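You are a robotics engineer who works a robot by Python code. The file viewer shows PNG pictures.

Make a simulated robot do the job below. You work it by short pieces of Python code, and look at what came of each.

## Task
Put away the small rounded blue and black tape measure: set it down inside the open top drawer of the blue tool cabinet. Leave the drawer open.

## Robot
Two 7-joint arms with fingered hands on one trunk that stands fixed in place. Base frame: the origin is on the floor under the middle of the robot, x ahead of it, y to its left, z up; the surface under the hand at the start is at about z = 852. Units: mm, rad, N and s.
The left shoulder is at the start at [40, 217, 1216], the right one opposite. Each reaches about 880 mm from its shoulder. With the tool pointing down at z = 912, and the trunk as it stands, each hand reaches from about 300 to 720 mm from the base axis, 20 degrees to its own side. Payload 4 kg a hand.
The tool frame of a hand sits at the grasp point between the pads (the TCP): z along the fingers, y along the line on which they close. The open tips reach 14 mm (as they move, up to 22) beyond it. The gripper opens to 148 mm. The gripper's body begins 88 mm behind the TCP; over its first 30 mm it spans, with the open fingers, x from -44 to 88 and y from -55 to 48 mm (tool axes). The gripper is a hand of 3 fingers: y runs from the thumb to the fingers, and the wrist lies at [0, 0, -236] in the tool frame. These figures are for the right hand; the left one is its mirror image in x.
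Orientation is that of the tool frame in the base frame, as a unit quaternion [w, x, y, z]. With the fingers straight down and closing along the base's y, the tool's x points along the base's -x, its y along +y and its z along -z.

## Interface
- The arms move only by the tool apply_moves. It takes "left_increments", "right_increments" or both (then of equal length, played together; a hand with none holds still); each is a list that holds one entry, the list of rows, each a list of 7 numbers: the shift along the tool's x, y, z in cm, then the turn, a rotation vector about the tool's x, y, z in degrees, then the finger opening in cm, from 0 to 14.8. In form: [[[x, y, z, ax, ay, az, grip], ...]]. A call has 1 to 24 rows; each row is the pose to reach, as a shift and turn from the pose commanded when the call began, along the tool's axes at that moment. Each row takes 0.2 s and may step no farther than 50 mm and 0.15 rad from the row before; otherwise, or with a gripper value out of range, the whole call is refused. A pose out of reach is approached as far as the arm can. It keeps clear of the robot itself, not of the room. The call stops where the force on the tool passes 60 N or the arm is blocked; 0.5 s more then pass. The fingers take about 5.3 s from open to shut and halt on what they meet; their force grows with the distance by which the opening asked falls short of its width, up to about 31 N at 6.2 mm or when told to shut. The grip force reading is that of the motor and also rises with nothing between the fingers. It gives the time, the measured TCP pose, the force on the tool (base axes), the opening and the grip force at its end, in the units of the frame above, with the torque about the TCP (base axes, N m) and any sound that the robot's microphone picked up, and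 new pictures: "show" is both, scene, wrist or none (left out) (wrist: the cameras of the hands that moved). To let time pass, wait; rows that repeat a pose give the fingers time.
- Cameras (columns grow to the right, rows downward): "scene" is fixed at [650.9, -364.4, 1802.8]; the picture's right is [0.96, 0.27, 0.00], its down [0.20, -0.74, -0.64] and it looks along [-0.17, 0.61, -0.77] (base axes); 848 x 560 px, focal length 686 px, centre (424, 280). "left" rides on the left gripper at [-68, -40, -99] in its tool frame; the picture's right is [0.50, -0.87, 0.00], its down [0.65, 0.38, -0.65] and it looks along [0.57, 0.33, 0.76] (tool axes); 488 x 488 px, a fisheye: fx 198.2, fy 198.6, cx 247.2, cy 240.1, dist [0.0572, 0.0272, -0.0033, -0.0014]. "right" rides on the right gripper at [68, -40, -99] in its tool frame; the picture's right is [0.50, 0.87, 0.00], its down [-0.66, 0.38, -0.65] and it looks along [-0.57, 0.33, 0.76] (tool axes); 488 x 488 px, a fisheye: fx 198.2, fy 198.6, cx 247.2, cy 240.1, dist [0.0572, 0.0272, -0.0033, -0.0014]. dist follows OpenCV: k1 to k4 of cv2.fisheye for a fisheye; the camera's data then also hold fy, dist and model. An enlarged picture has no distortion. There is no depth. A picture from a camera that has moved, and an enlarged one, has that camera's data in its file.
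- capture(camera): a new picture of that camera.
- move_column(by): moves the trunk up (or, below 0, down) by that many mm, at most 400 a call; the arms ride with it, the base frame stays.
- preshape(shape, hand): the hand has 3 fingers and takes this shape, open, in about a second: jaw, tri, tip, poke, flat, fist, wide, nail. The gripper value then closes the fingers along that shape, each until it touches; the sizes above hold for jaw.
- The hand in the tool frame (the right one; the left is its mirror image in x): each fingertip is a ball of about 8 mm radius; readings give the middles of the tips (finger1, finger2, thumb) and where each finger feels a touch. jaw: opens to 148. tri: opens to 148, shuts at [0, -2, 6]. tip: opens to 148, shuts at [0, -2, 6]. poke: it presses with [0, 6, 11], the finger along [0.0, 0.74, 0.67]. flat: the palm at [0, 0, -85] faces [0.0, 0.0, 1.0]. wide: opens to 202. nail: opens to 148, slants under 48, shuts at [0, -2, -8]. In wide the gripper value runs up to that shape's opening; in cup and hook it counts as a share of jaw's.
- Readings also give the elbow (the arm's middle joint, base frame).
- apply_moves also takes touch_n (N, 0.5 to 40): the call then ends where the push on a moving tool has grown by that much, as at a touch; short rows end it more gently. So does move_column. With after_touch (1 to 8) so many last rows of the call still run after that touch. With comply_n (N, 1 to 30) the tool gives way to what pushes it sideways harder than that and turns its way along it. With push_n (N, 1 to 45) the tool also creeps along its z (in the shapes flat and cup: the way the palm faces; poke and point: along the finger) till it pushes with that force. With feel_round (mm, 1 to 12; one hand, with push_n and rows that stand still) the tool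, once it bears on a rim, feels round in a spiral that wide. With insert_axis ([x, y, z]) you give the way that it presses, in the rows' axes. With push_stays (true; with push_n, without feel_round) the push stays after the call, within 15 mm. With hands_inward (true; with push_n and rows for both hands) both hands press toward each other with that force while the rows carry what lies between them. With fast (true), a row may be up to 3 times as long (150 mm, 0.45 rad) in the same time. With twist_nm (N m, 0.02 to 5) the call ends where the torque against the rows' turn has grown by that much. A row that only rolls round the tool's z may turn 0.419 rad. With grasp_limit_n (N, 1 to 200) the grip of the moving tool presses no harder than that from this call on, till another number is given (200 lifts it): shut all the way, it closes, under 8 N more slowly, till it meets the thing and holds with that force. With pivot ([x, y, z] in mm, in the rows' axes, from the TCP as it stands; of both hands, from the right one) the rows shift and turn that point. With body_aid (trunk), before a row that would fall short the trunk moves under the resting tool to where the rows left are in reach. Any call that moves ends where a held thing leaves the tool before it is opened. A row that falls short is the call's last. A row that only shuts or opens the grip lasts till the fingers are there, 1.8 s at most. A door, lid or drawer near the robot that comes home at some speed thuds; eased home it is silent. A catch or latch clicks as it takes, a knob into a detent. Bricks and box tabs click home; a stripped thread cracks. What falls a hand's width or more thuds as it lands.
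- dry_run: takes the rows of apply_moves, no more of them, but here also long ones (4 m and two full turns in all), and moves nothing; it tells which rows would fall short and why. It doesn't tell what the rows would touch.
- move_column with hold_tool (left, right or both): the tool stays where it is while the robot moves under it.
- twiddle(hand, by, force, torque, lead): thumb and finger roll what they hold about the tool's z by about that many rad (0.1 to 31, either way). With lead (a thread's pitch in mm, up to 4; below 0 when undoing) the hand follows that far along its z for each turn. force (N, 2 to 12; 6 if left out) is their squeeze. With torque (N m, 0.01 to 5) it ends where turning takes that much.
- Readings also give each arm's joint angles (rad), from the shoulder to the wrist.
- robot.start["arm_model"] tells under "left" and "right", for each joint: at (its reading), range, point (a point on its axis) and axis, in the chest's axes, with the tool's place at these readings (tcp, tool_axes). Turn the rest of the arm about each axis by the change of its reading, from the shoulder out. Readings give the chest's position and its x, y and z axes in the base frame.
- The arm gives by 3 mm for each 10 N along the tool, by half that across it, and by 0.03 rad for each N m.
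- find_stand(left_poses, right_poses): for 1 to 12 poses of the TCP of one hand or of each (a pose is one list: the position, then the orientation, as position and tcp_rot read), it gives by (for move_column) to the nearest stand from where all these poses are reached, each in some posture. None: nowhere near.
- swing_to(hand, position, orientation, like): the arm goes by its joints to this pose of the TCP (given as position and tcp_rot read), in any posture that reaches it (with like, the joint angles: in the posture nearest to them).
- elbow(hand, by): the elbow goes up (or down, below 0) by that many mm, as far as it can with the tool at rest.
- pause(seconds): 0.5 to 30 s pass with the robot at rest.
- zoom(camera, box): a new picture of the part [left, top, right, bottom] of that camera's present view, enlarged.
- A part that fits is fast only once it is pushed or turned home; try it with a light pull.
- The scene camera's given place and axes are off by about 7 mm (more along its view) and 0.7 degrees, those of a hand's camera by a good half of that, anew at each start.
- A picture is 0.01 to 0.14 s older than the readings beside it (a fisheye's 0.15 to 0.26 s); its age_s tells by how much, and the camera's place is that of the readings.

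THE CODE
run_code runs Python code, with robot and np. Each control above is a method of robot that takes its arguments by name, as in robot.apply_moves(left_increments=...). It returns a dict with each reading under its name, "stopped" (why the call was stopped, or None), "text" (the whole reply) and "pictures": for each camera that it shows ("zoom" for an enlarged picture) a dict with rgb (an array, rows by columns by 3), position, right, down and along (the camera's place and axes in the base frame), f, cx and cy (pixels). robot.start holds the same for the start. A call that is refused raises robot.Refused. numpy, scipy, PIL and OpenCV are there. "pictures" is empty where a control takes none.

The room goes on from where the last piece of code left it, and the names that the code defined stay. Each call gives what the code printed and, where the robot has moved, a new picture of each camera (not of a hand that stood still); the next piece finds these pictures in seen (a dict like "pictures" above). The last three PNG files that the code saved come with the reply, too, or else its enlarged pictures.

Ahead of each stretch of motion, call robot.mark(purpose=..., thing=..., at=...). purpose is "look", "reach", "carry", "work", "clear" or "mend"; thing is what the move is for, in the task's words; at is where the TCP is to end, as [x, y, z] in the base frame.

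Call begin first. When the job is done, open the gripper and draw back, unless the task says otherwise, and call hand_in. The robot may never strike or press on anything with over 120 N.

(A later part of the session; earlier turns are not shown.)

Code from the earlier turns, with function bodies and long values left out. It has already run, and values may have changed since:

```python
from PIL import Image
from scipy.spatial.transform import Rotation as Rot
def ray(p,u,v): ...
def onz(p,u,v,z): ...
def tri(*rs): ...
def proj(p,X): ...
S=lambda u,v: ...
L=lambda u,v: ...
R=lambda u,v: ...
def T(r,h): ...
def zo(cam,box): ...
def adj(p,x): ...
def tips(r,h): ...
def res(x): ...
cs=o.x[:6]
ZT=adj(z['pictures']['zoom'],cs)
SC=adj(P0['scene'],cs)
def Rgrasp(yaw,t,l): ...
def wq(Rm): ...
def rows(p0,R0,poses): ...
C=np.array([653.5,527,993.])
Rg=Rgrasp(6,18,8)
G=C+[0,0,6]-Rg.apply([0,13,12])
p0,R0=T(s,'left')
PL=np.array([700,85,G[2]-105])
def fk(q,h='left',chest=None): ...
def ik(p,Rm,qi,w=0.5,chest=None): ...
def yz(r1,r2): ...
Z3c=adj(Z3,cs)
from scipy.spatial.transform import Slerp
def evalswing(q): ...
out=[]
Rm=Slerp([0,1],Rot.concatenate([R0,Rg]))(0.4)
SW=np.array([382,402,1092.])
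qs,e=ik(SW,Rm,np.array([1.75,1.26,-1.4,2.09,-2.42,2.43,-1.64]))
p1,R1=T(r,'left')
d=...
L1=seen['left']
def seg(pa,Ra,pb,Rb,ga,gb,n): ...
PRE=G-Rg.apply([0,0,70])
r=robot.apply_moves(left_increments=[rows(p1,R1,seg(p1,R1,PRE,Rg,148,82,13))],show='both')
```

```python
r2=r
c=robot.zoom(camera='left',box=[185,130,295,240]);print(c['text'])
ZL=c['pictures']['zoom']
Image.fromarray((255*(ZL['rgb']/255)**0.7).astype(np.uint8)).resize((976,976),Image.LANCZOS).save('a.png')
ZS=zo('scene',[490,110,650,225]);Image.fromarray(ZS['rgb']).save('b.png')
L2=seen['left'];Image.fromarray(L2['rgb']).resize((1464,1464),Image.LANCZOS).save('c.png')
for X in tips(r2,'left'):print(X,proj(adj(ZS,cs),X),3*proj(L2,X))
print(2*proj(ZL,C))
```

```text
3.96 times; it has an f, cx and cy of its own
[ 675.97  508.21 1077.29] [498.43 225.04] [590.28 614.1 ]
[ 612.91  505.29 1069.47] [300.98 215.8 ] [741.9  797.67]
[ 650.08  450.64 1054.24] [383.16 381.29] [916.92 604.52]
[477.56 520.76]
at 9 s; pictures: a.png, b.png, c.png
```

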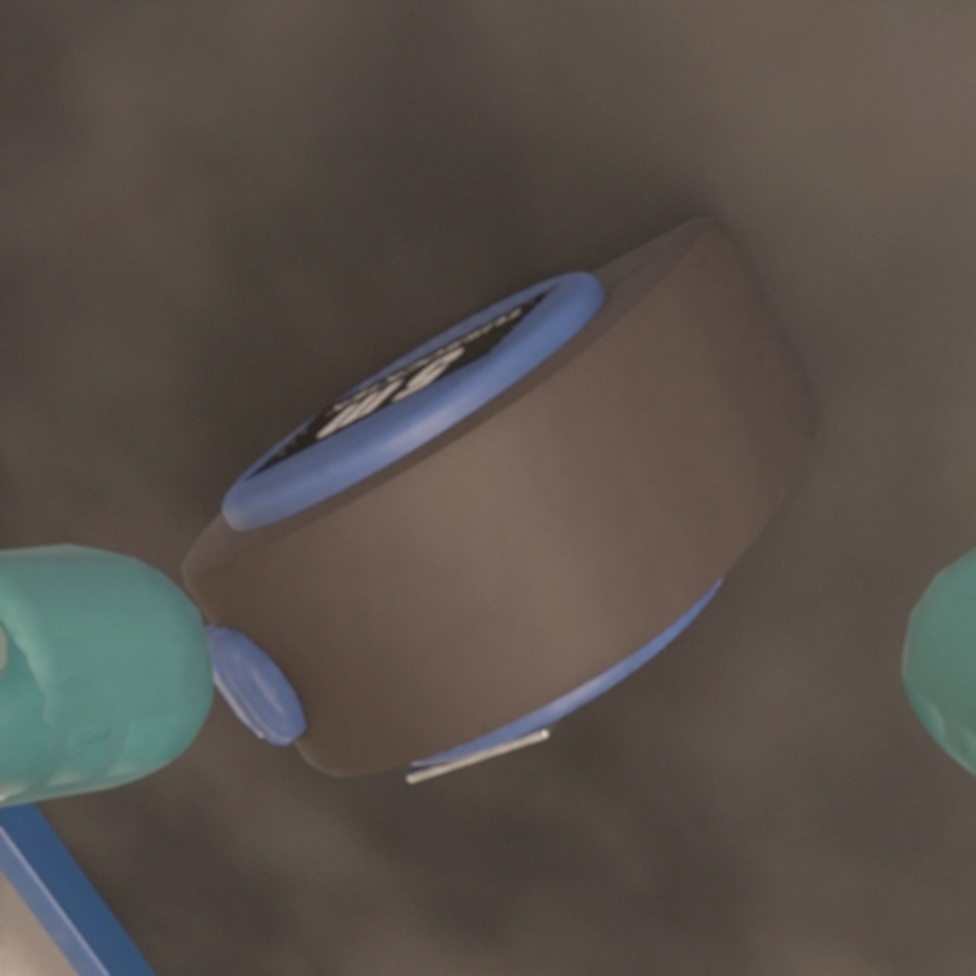

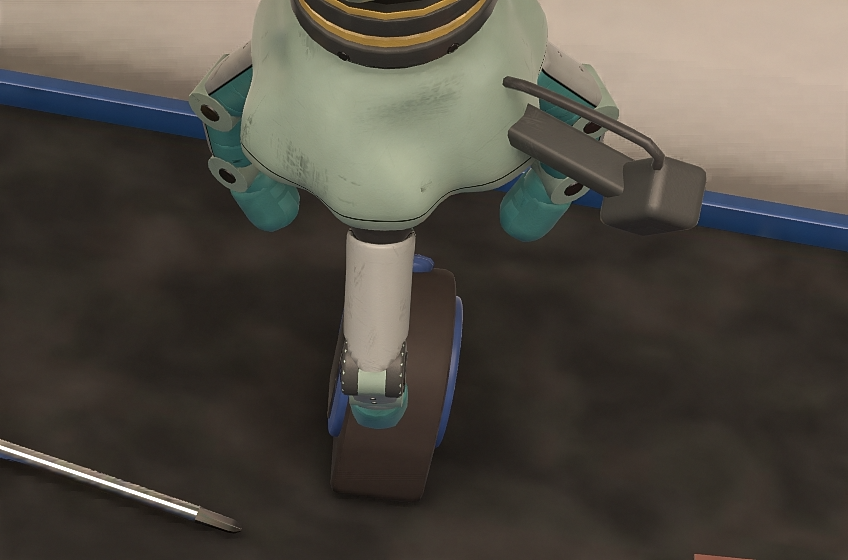

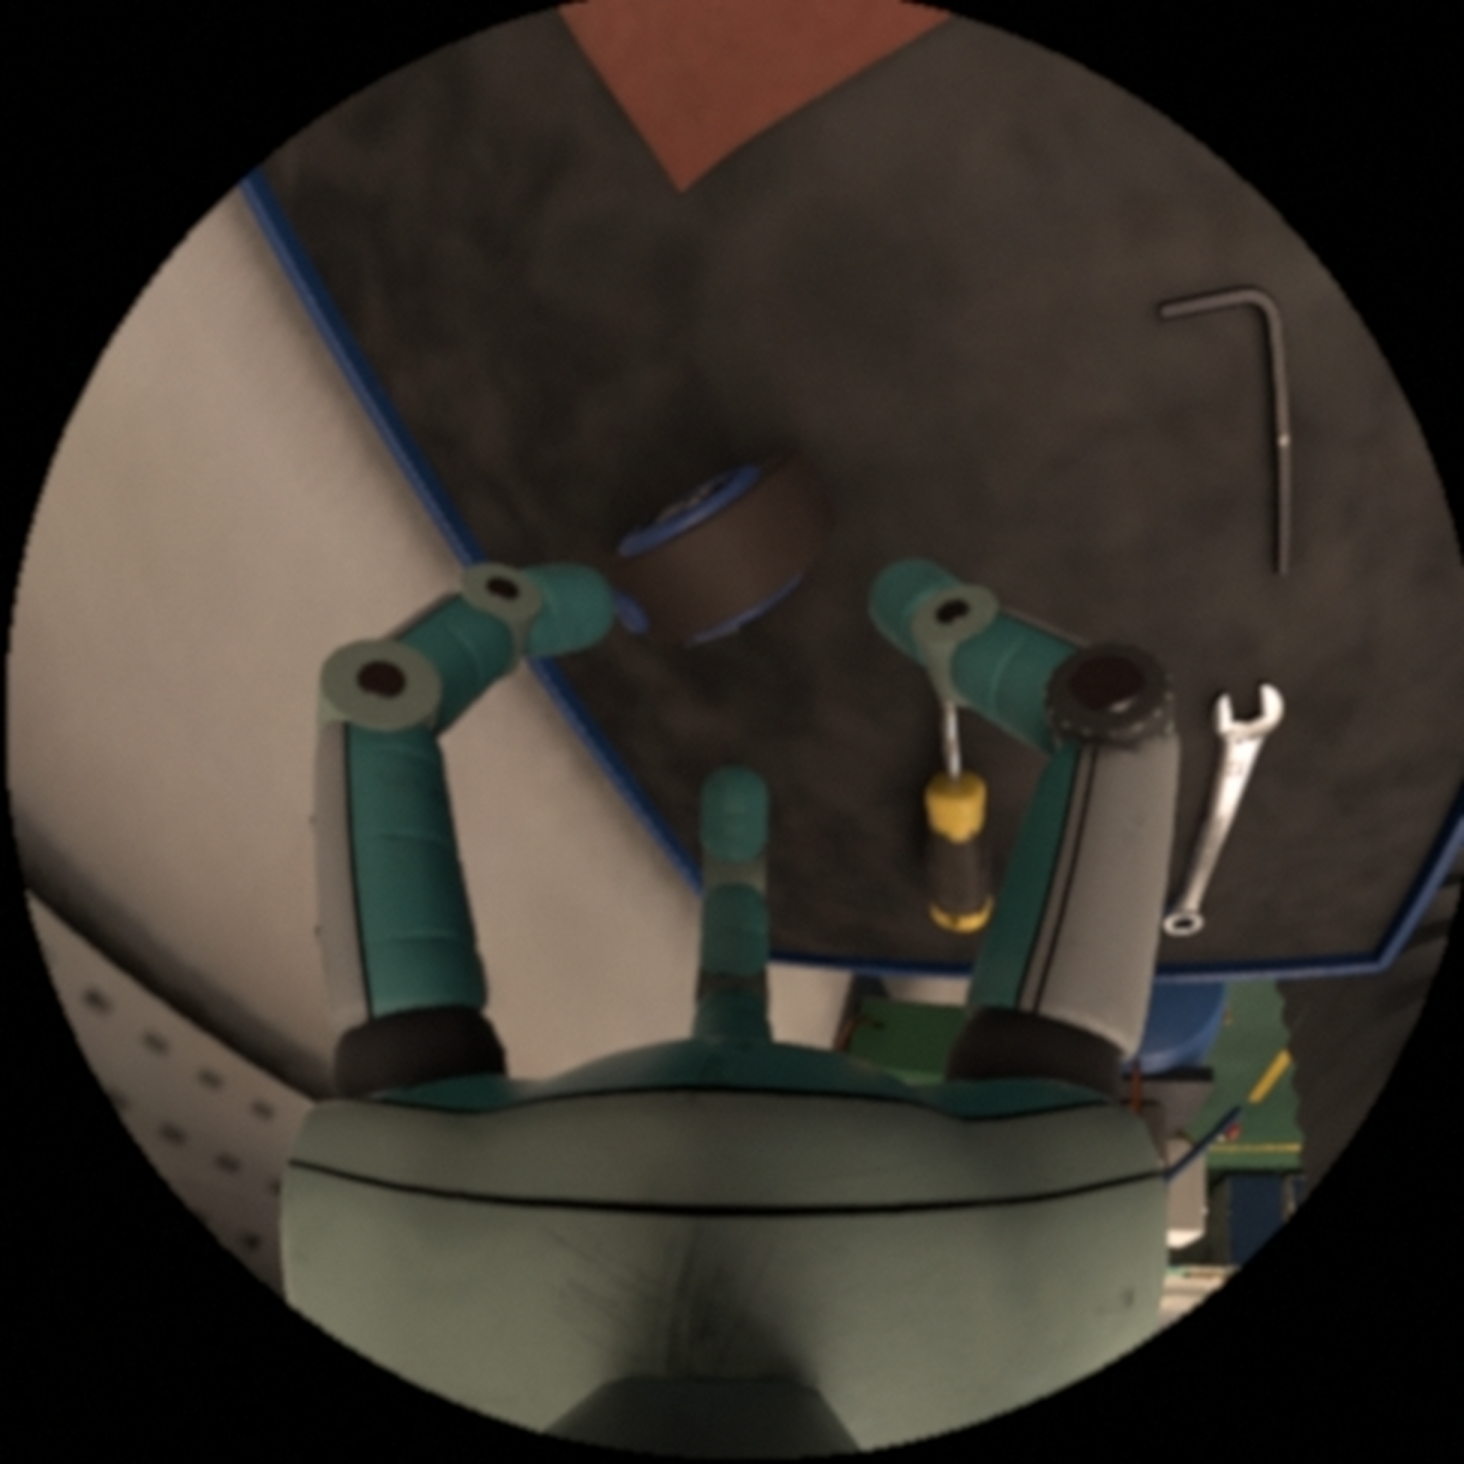

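```python
for nm,a,b in [('clip far',(354.7,160.3),(409,779)),('clip near',(351,221.3),(546,735)),('button',(439,130),(255,685)),('base +x',(455,475),(708,217)),('base -x',(328,462),(815,420)),('discR',(498,290),(412,385))]:
    print(nm,tri(ray(ZT,*a),ray(ZL,b[0]/2,b[1]/2)))
print('sand',tri(ray(SC,626,224.5),ray(L2,682/3,191/3)))
print('hex',tri(ray(Z3c,313,507),ray(L2,1162/3,312/3)),tri(ray(Z3c,199,516),ray(L2,1283/3,572/3)))
print('ring',tri(ray(L1,293,152),ray(L2,1183/3,922/3)))
# silhouette tangents in the tape's plane
a_=np.array([np.cos(.105),np.sin(.105),0]);b_=np.array([-a_[1],a_[0],0])
def pl(rr,off):
    o_,d_=rr;X=o_+d_*((C+off*a_-o_)@a_)/(d_@a_);return np.array([(X-C)@b_,X[2]])
for uv in [(708,222),(640,280),(560,350),(450,430),(330,505),(240,550),(188,572),(585,275),(228,505)]:
    print(uv,pl(ray(ZL,uv[0]/2,uv[1]/2),15.5),pl(ray(ZL,uv[0]/2,uv[1]/2),19))
```

```text
clip far (array([ 632.56,  538.06, 1016.88]), [np.float64(0.04123177276936085), np.float64(0.04123177276940299)])
clip near (array([ 634.71,  516.24, 1017.29]), [np.float64(0.2799500720087599), np.float64(0.27995007200881333)])
button (array([ 650.91,  549.92, 1019.97]), [np.float64(0.4434721199081515), np.float64(0.4434721199080644)])
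base +x (array([671.08, 497.37, 959.68]), [np.float64(0.5853884429740258), np.float64(0.5853884429740077)])
base -x (array([641.34, 493.73, 959.03]), [np.float64(0.3701616152230828), np.float64(0.37016161522300683)])
discR (array([672.27, 525.13, 995.83]), [np.float64(0.08234558282922672), np.float64(0.08234558282919824)])
sand (array([766.88, 497.9 , 955.94]), [np.float64(0.7924785340223534), np.float64(0.7924785340224895)])
hex (array([681.16, 372.98, 959.86]), [np.float64(0.4831113936307223), np.float64(0.48311139363085875)]) (array([589.52, 339.33, 959.48]), [np.float64(1.3212881972074693), np.float64(1.3212881972072683)])
ring (array([378.93, 365.22, 964.79]), [np.float64(2.4375102258658443), np.float64(2.437510225865911)])
(708, 222) [-36.53 974.59] [-45.83 998.54]
(640, 280) [-31.77 988.01] [ -41.68 1010.25]
(560, 350) [ -26.97 1003.56] [ -37.49 1023.82]
(450, 430) [ -17.28 1015.26] [ -29.04 1034.03]
(330, 505) [  -3.66 1021.99] [ -17.15 1039.9 ]
(240, 550) [  10.62 1021.78] [  -4.69 1039.72]
(188, 572) [  21.07 1019.57] [   4.43 1037.79]
(585, 275) [-14.87 964.43] [-26.93 989.67]
(228, 505) [ 33.8 991.4] [  15.53 1013.21]
at 9 s; pictures: none, as the robot has not moved
```

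```python
C=np.array([652.8,528.5,992.])
G=C+[0,0,3]-Rg.apply([0,11,5])
robot.mark(purpose='reach',thing='tape measure',at=G.tolist())
p2,R2=T(r2,'left')
r3=robot.apply_moves(left_increments=[rows(PRE,Rg,seg(PRE,Rg,G,Rg,82,82,6))],show='none')
lt=lambda r:print('\n'.join(l for l in r['text'].split('\n') if not l.startswith(('right','chest','trunk'))))
lt(r3)
if r3['stopped'] is None and np.linalg.norm(r3['left_ft_force'])<3 and np.linalg.norm(T(r3,'left')[0]-G)<4:
    r4=robot.apply_moves(left_increments=[[[0,0,0,0,0,0,0]]*2],grasp_limit_n=15,show='both')
    lt(r4)
```

```text
time: 11.9
left_position: [654.7, 516.1, 996.5]
left_tcp_rot: [0.058, -0.038, 0.985, 0.159]
left_ft_force: [0.9, -0.2, -0.5]
left_wrist_torque: [0.0, -0.03, 0.01]
left_finger_gap: 81.6
left_finger_force: 0.0
left_shape: jaw
left_fingertips: [[-42.2, 24.6, 6.0], [42.1, 24.4, 6.4], [0.2, -48.2, 5.5]]
left_joint angles: [1.581, 0.67, -1.564, 0.709, -2.468, 1.798, -2.004]
left_elbow: [345.2, 418.8, 1218.2]
left joints allow a turn about the tool's z of: [1.047, -5.061]
time: 14.5
left_position: [654.5, 516.2, 995.3]
left_tcp_rot: [0.058, -0.038, 0.985, 0.158]
left_ft_force: [0.0, 0.4, 1.0]
left_mean force: [0.25, 0.04, -0.01]
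left_wrist_torque: [-0.07, 0.03, 0.02]
left_finger_gap: 45.4
left_finger_force: 14.5
left_shape: jaw
left_fingertips: [[-21.6, 12.1, 5.5], [21.1, 11.2, 5.2], [0.4, -33.1, 5.4]]
left_touch: [[-16.6, 12.0, 4.4], [15.1, 10.8, 6.4], [0.3, -27.8, 6.9]]
left_joint angles: [1.581, 0.672, -1.564, 0.712, -2.466, 1.798, -2.004]
left_elbow: [345.2, 418.8, 1218.2]
left joints allow a turn about the tool's z of: [1.047, -5.061]
at 15 s; pictures: scene, left
```

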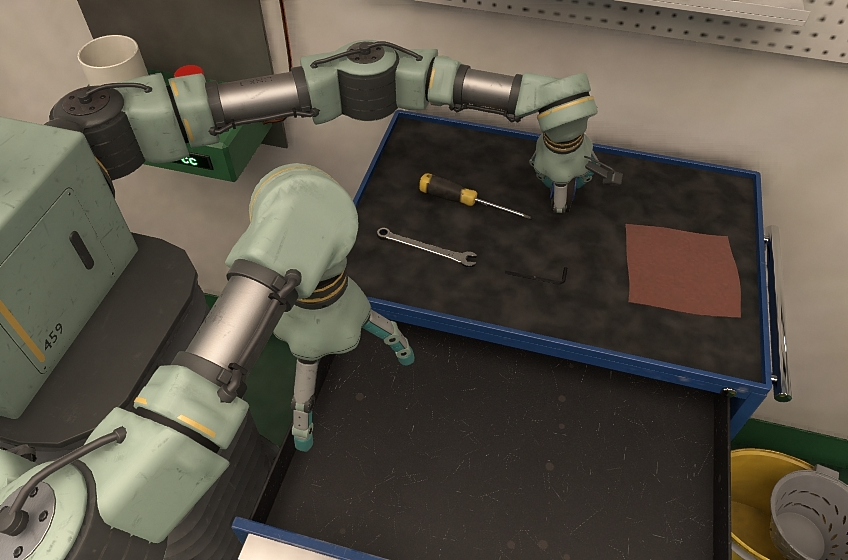

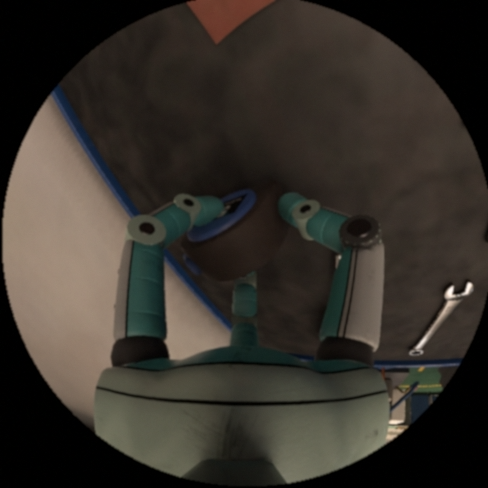

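```python
Image.fromarray(zo('left',[160,150,320,310])['rgb']).save('a.png')
PL=np.array([712,92,891.]);Rp=Rgrasp(-80,18,8)
robot.mark(purpose='carry',thing='tape measure',at=PL.tolist())
UP=G+[0,-12,60]
r5=robot.apply_moves(left_increments=[rows(G,Rg,seg(G,Rg,UP,Rg,0,0,5))],show='none')
lt(r5)
Image.fromarray(zo('left',[160,150,320,310])['rgb']).save('b.png')
```

```text
time: 16.0
left_position: [653.4, 505.4, 1057.5]
left_tcp_rot: [0.058, -0.039, 0.985, 0.159]
left_ft_force: [0.9, -0.4, -2.1]
left_wrist_torque: [-0.03, 0.01, -0.01]
left_finger_gap: 45.2
left_finger_force: 15.1
left_shape: jaw
left_fingertips: [[-21.6, 12.1, 5.5], [21.1, 11.2, 5.2], [0.4, -34.4, 4.6]]
left_touch: [[-17.1, 12.1, 4.8], [16.2, 11.8, 6.1], [0.8, -29.4, 6.8]]
left_joint angles: [1.705, 0.66, -1.627, 0.728, -2.471, 1.918, -2.061]
left_elbow: [344.6, 416.1, 1256.2]
left joints allow a turn about the tool's z of: [1.047, -5.236]
at 16 s; pictures: scene, left, a.png, b.png
```

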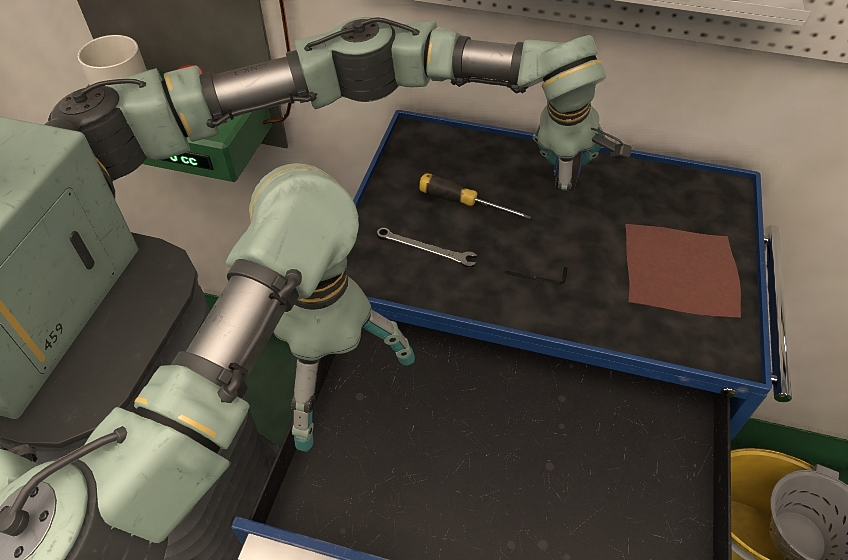

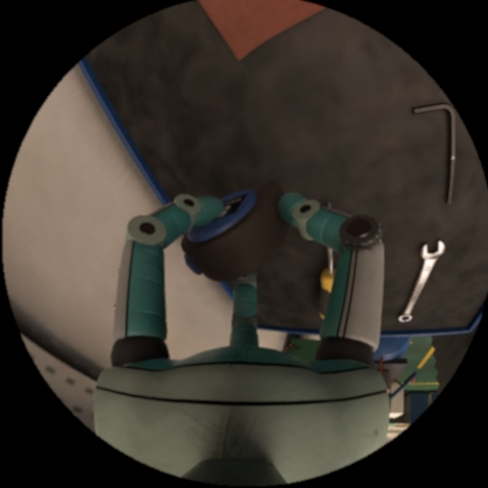

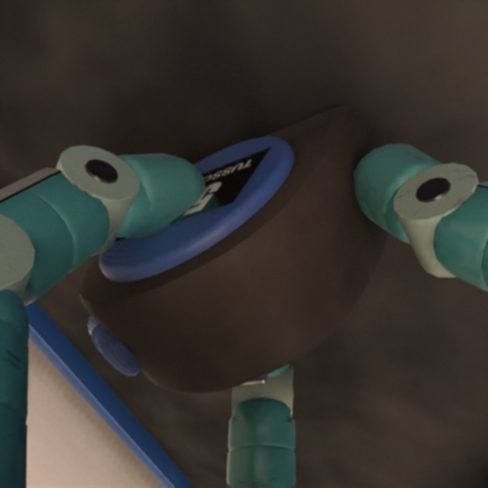

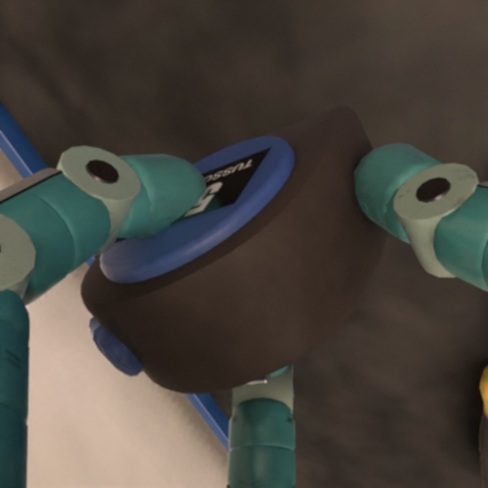

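```python
from math import comb
AB=PL+[0,0,17]
cp=np.array([UP,[680,330,1056],[708,125,1062],[712,92,1070],AB])
u=np.linspace(0,1,400);B=sum(comb(4,k)*((1-u)**(4-k)*u**k)[:,None]*cp[k] for k in range(5))
sl_=np.r_[0,np.cumsum(np.linalg.norm(np.diff(B,axis=0),axis=1))];sl_/=sl_[-1]
n=22;poses=[]
for i in range(1,n+1):
    t=i/n;e=t*t*(3-2*t);p=np.array([np.interp(e,sl_,B[:,k]) for k in range(3)])
    t2=min(1,i/17);e2=t2*t2*(3-2*t2)
    poses.append((p,Rgrasp(6-86*e2,18,8),0))
print(np.array([p[0] for p in poses]).round())
assert all(p[0][2]>1025 for p in poses if p[0][1]>170)
rw=rows(UP,Rg,poses)
d=robot.dry_run(left_increments=[rw]);print(d['text'])
if 'every row is in reach' in d['text']:
    r6=robot.apply_moves(left_increments=[rw],show='none');lt(r6)
    Image.fromarray(zo('left',[160,150,320,310])['rgb']).save('b.png')
```

```text
[[ 654.  501. 1056.]
 [ 655.  493. 1056.]
 [ 657.  478. 1056.]
 [ 660.  460. 1056.]
 [ 664.  437. 1057.]
 [ 667.  411. 1057.]
 [ 672.  382. 1057.]
 [ 676.  350. 1057.]
 [ 681.  317. 1058.]
 [ 686.  283. 1057.]
 [ 691.  248. 1057.]
 [ 696.  213. 1055.]
 [ 700.  179. 1051.]
 [ 705.  146. 1042.]
 [ 708.  120. 1026.]
 [ 711.  104. 1001.]
 [ 711.   96.  976.]
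 [ 712.   94.  953.]
 [ 712.   92.  934.]
 [ 712.   92.  920.]
 [ 712.   92.  911.]
 [ 712.   92.  908.]]
every row is in reach
left fingertips at the last pose, as now bent (base frame): [[726.0, 71.0, 909.0], [720.0, 113.0, 903.0], [680.0, 85.0, 892.0]]
time: 21.7
left_position: [711.1, 91.9, 907.2]
left_tcp_rot: [0.151, 0.643, 0.747, 0.074]
left_ft_force: [-0.2, 0.2, -3.3]
left_wrist_torque: [-0.01, 0.06, 0.01]
left_finger_gap: 45.0
left_finger_force: 14.8
left_shape: jaw
left_fingertips: [[-22.0, 11.8, 5.6], [20.6, 11.7, 5.3], [-0.7, -32.8, 4.8]]
left_touch: [[-16.4, 12.0, 4.9], [16.2, 12.1, 5.8], [0.0, -28.2, 6.9]]
left_joint angles: [1.398, 0.22, -1.482, 0.923, -2.3, 1.422, -2.667]
left_elbow: [397.6, 267.8, 1154.5]
left joints allow a turn about the tool's z of: [0.349, -5.934]
at 22 s; pictures: scene, left, b.png
```

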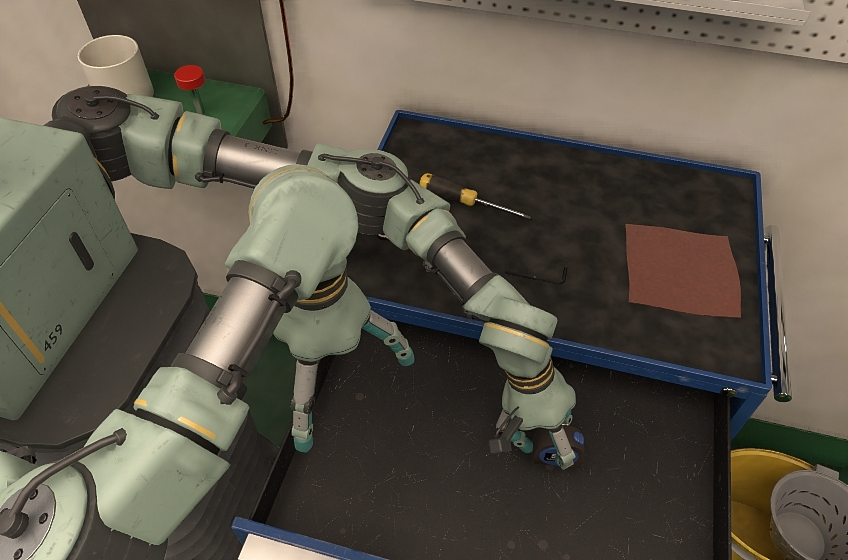

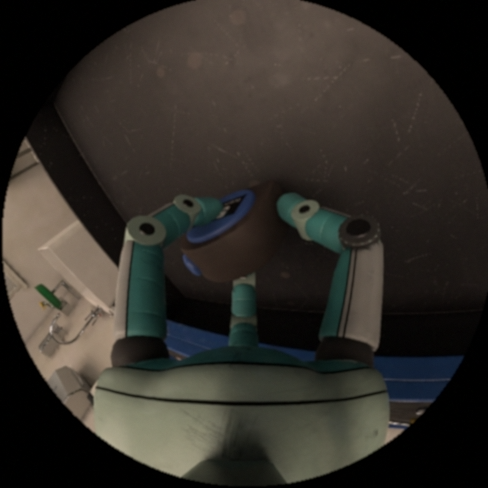

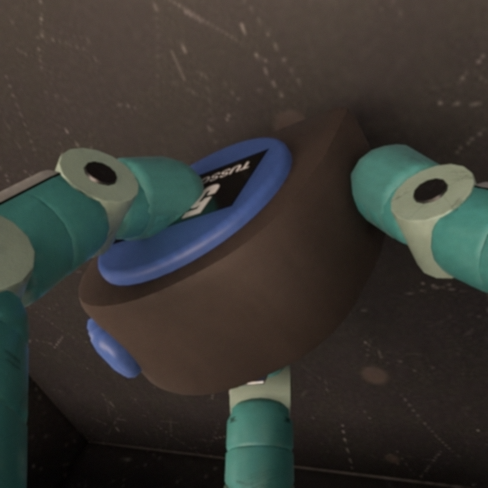

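```python
r7=robot.apply_moves(left_increments=[rows(AB,Rp,[(AB-[0,0,dz],Rp,0) for dz in (4,8,11,13,15,17,19,21,23,25)])],touch_n=2.5,show='none')
print(r7['stopped']);lt(r7)
Image.fromarray(zo('scene',[490,395,620,485])['rgb']).save('a.png')
Image.fromarray(zo('left',[160,150,320,310])['rgb']).save('b.png')
```

```text
stopped in row 10 (left hand): the force on the tool changed by as much as was asked; the commanded pose now lies on the row's line, as far along as the tool got
time: 24.2
left_position: [709.0, 90.2, 888.7]
left_tcp_rot: [0.151, 0.643, 0.747, 0.075]
left_ft_force: [-0.4, 0.0, -1.6]
left_wrist_torque: [0.02, 0.03, 0.01]
left_finger_gap: 44.2
left_finger_force: 14.7
left_shape: jaw
left_fingertips: [[-22.1, 12.9, 5.3], [21.0, 13.0, 5.0], [0.2, -31.9, 4.5]]
left_touch: [[-17.1, 13.4, 5.2], [15.9, 13.4, 6.1], [0.2, -27.1, 7.3]]
left_joint angles: [1.368, 0.211, -1.485, 0.901, -2.3, 1.386, -2.66]
left_elbow: [394.9, 265.0, 1144.8]
left joints allow a turn about the tool's z of: [0.349, -5.934]
stopped in row 10 (left hand): the force on the tool changed by as much as was asked; the commanded pose now lies on the row's line, as far along as the tool got
at 24 s; pictures: scene, left, a.png, b.png
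```

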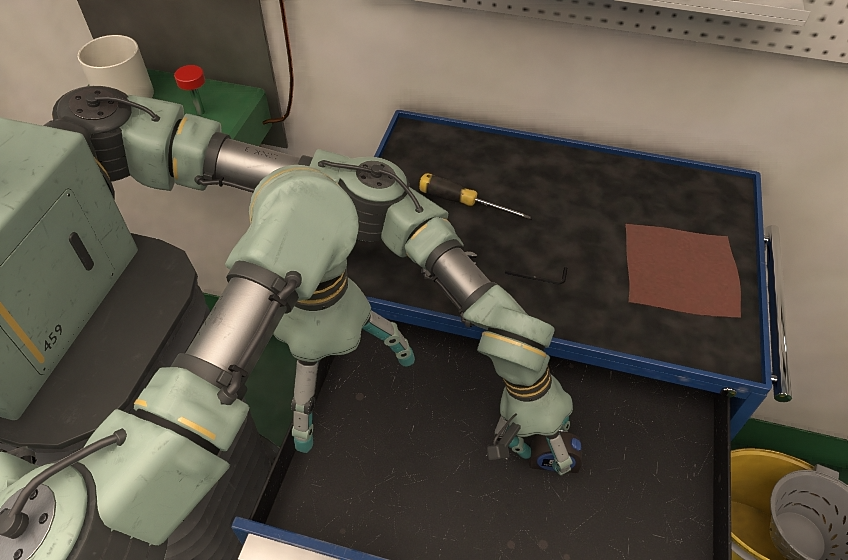

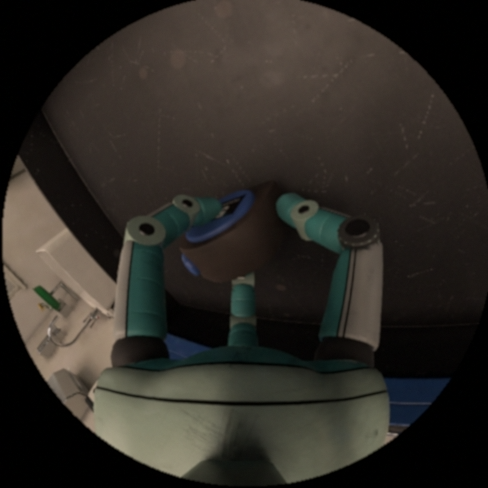

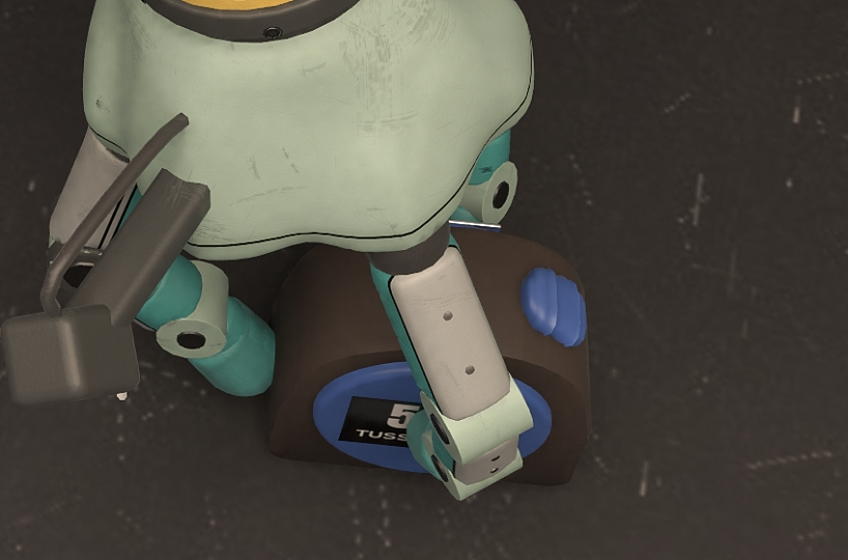

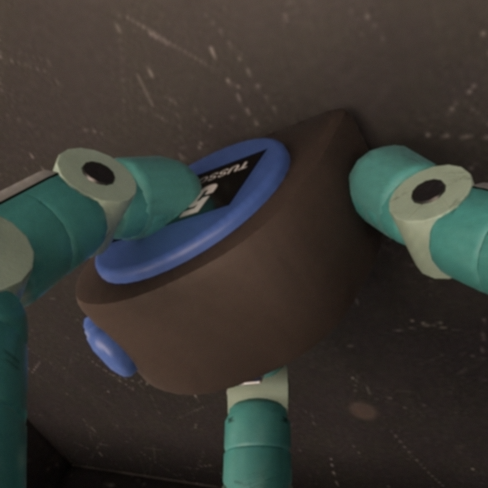

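```python
p7,R7=T(r7,'left')
OUT=p7+np.array([-55,15,190.])
robot.mark(purpose='clear',thing='tape measure',at=OUT.tolist())
r8=robot.apply_moves(left_increments=[[[0,0,0,0,0,0,8.2]]],show='none');lt(r8)
if r8['left_finger_gap']>74 and r8['stopped'] is None:
    r9=robot.apply_moves(left_increments=[rows(p7,R7,seg(p7,R7,OUT,R7,82,82,9))],show='none');lt(r9)
ZF=zo('scene',[490,400,620,490]);Image.fromarray(ZF['rgb']).save('a.png')
```

```text
time: 25.6
left_position: [711.3, 90.6, 887.9]
left_tcp_rot: [0.152, 0.643, 0.747, 0.075]
left_ft_force: [-0.7, -0.6, 0.4]
left_mean force: [-0.13, 0.28, -0.75]
left_wrist_torque: [0.03, -0.03, -0.01]
left_finger_gap: 81.0
left_finger_force: 0.1
left_shape: jaw
left_fingertips: [[-41.9, 24.4, 6.2], [42.1, 23.9, 6.1], [0.3, -48.7, 6.1]]
left_joint angles: [1.368, 0.211, -1.485, 0.901, -2.3, 1.384, -2.66]
left_elbow: [394.9, 265.0, 1144.8]
left joints allow a turn about the tool's z of: [0.349, -5.934]
time: 27.9
left_position: [653.2, 105.7, 1078.1]
left_tcp_rot: [0.152, 0.643, 0.747, 0.075]
left_ft_force: [-0.5, -0.1, 0.0]
left_wrist_torque: [0.0, 0.0, -0.01]
left_finger_gap: 81.0
left_finger_force: 0.0
left_shape: jaw
left_fingertips: [[-41.9, 24.4, 6.2], [42.1, 23.9, 6.1], [0.3, -48.7, 6.1]]
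left_joint angles: [1.688, 0.396, -1.491, 1.328, -2.251, 1.745, -2.592]
left_elbow: [386.7, 329.6, 1263.1]
left joints allow a turn about the tool's z of: [0.524, -5.934]
at 28 s; pictures: scene, left, a.png
```

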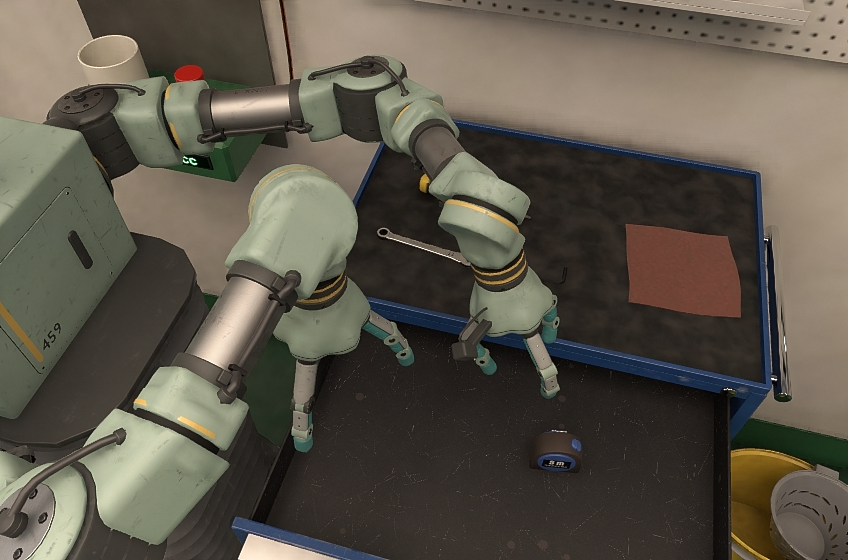

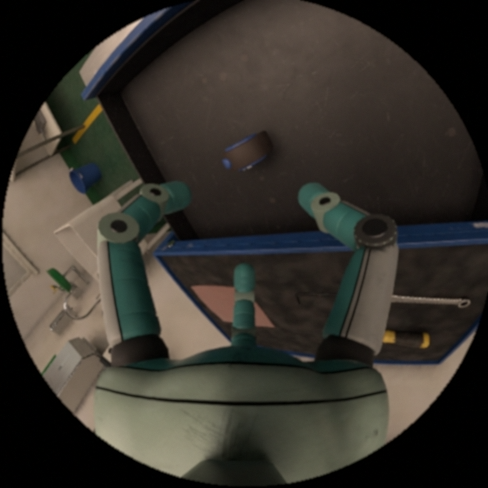

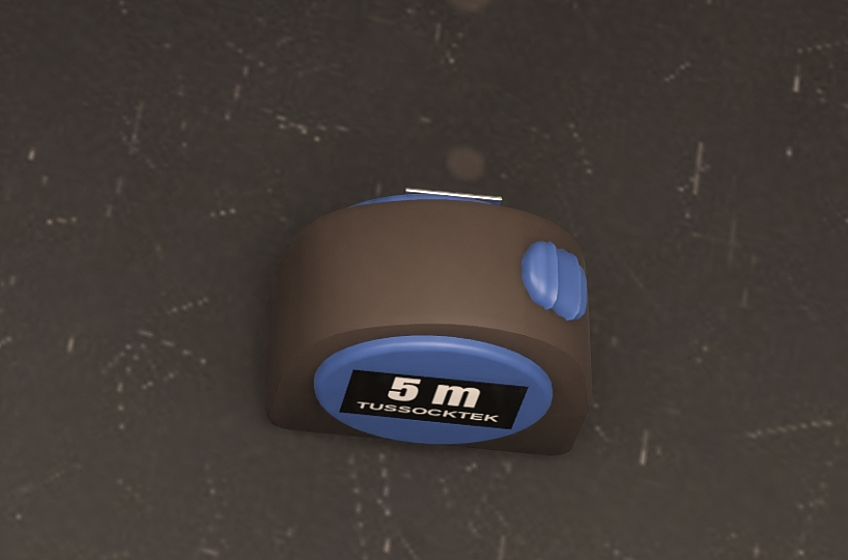

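Request:
hand_in()

```text
Handed in.
```

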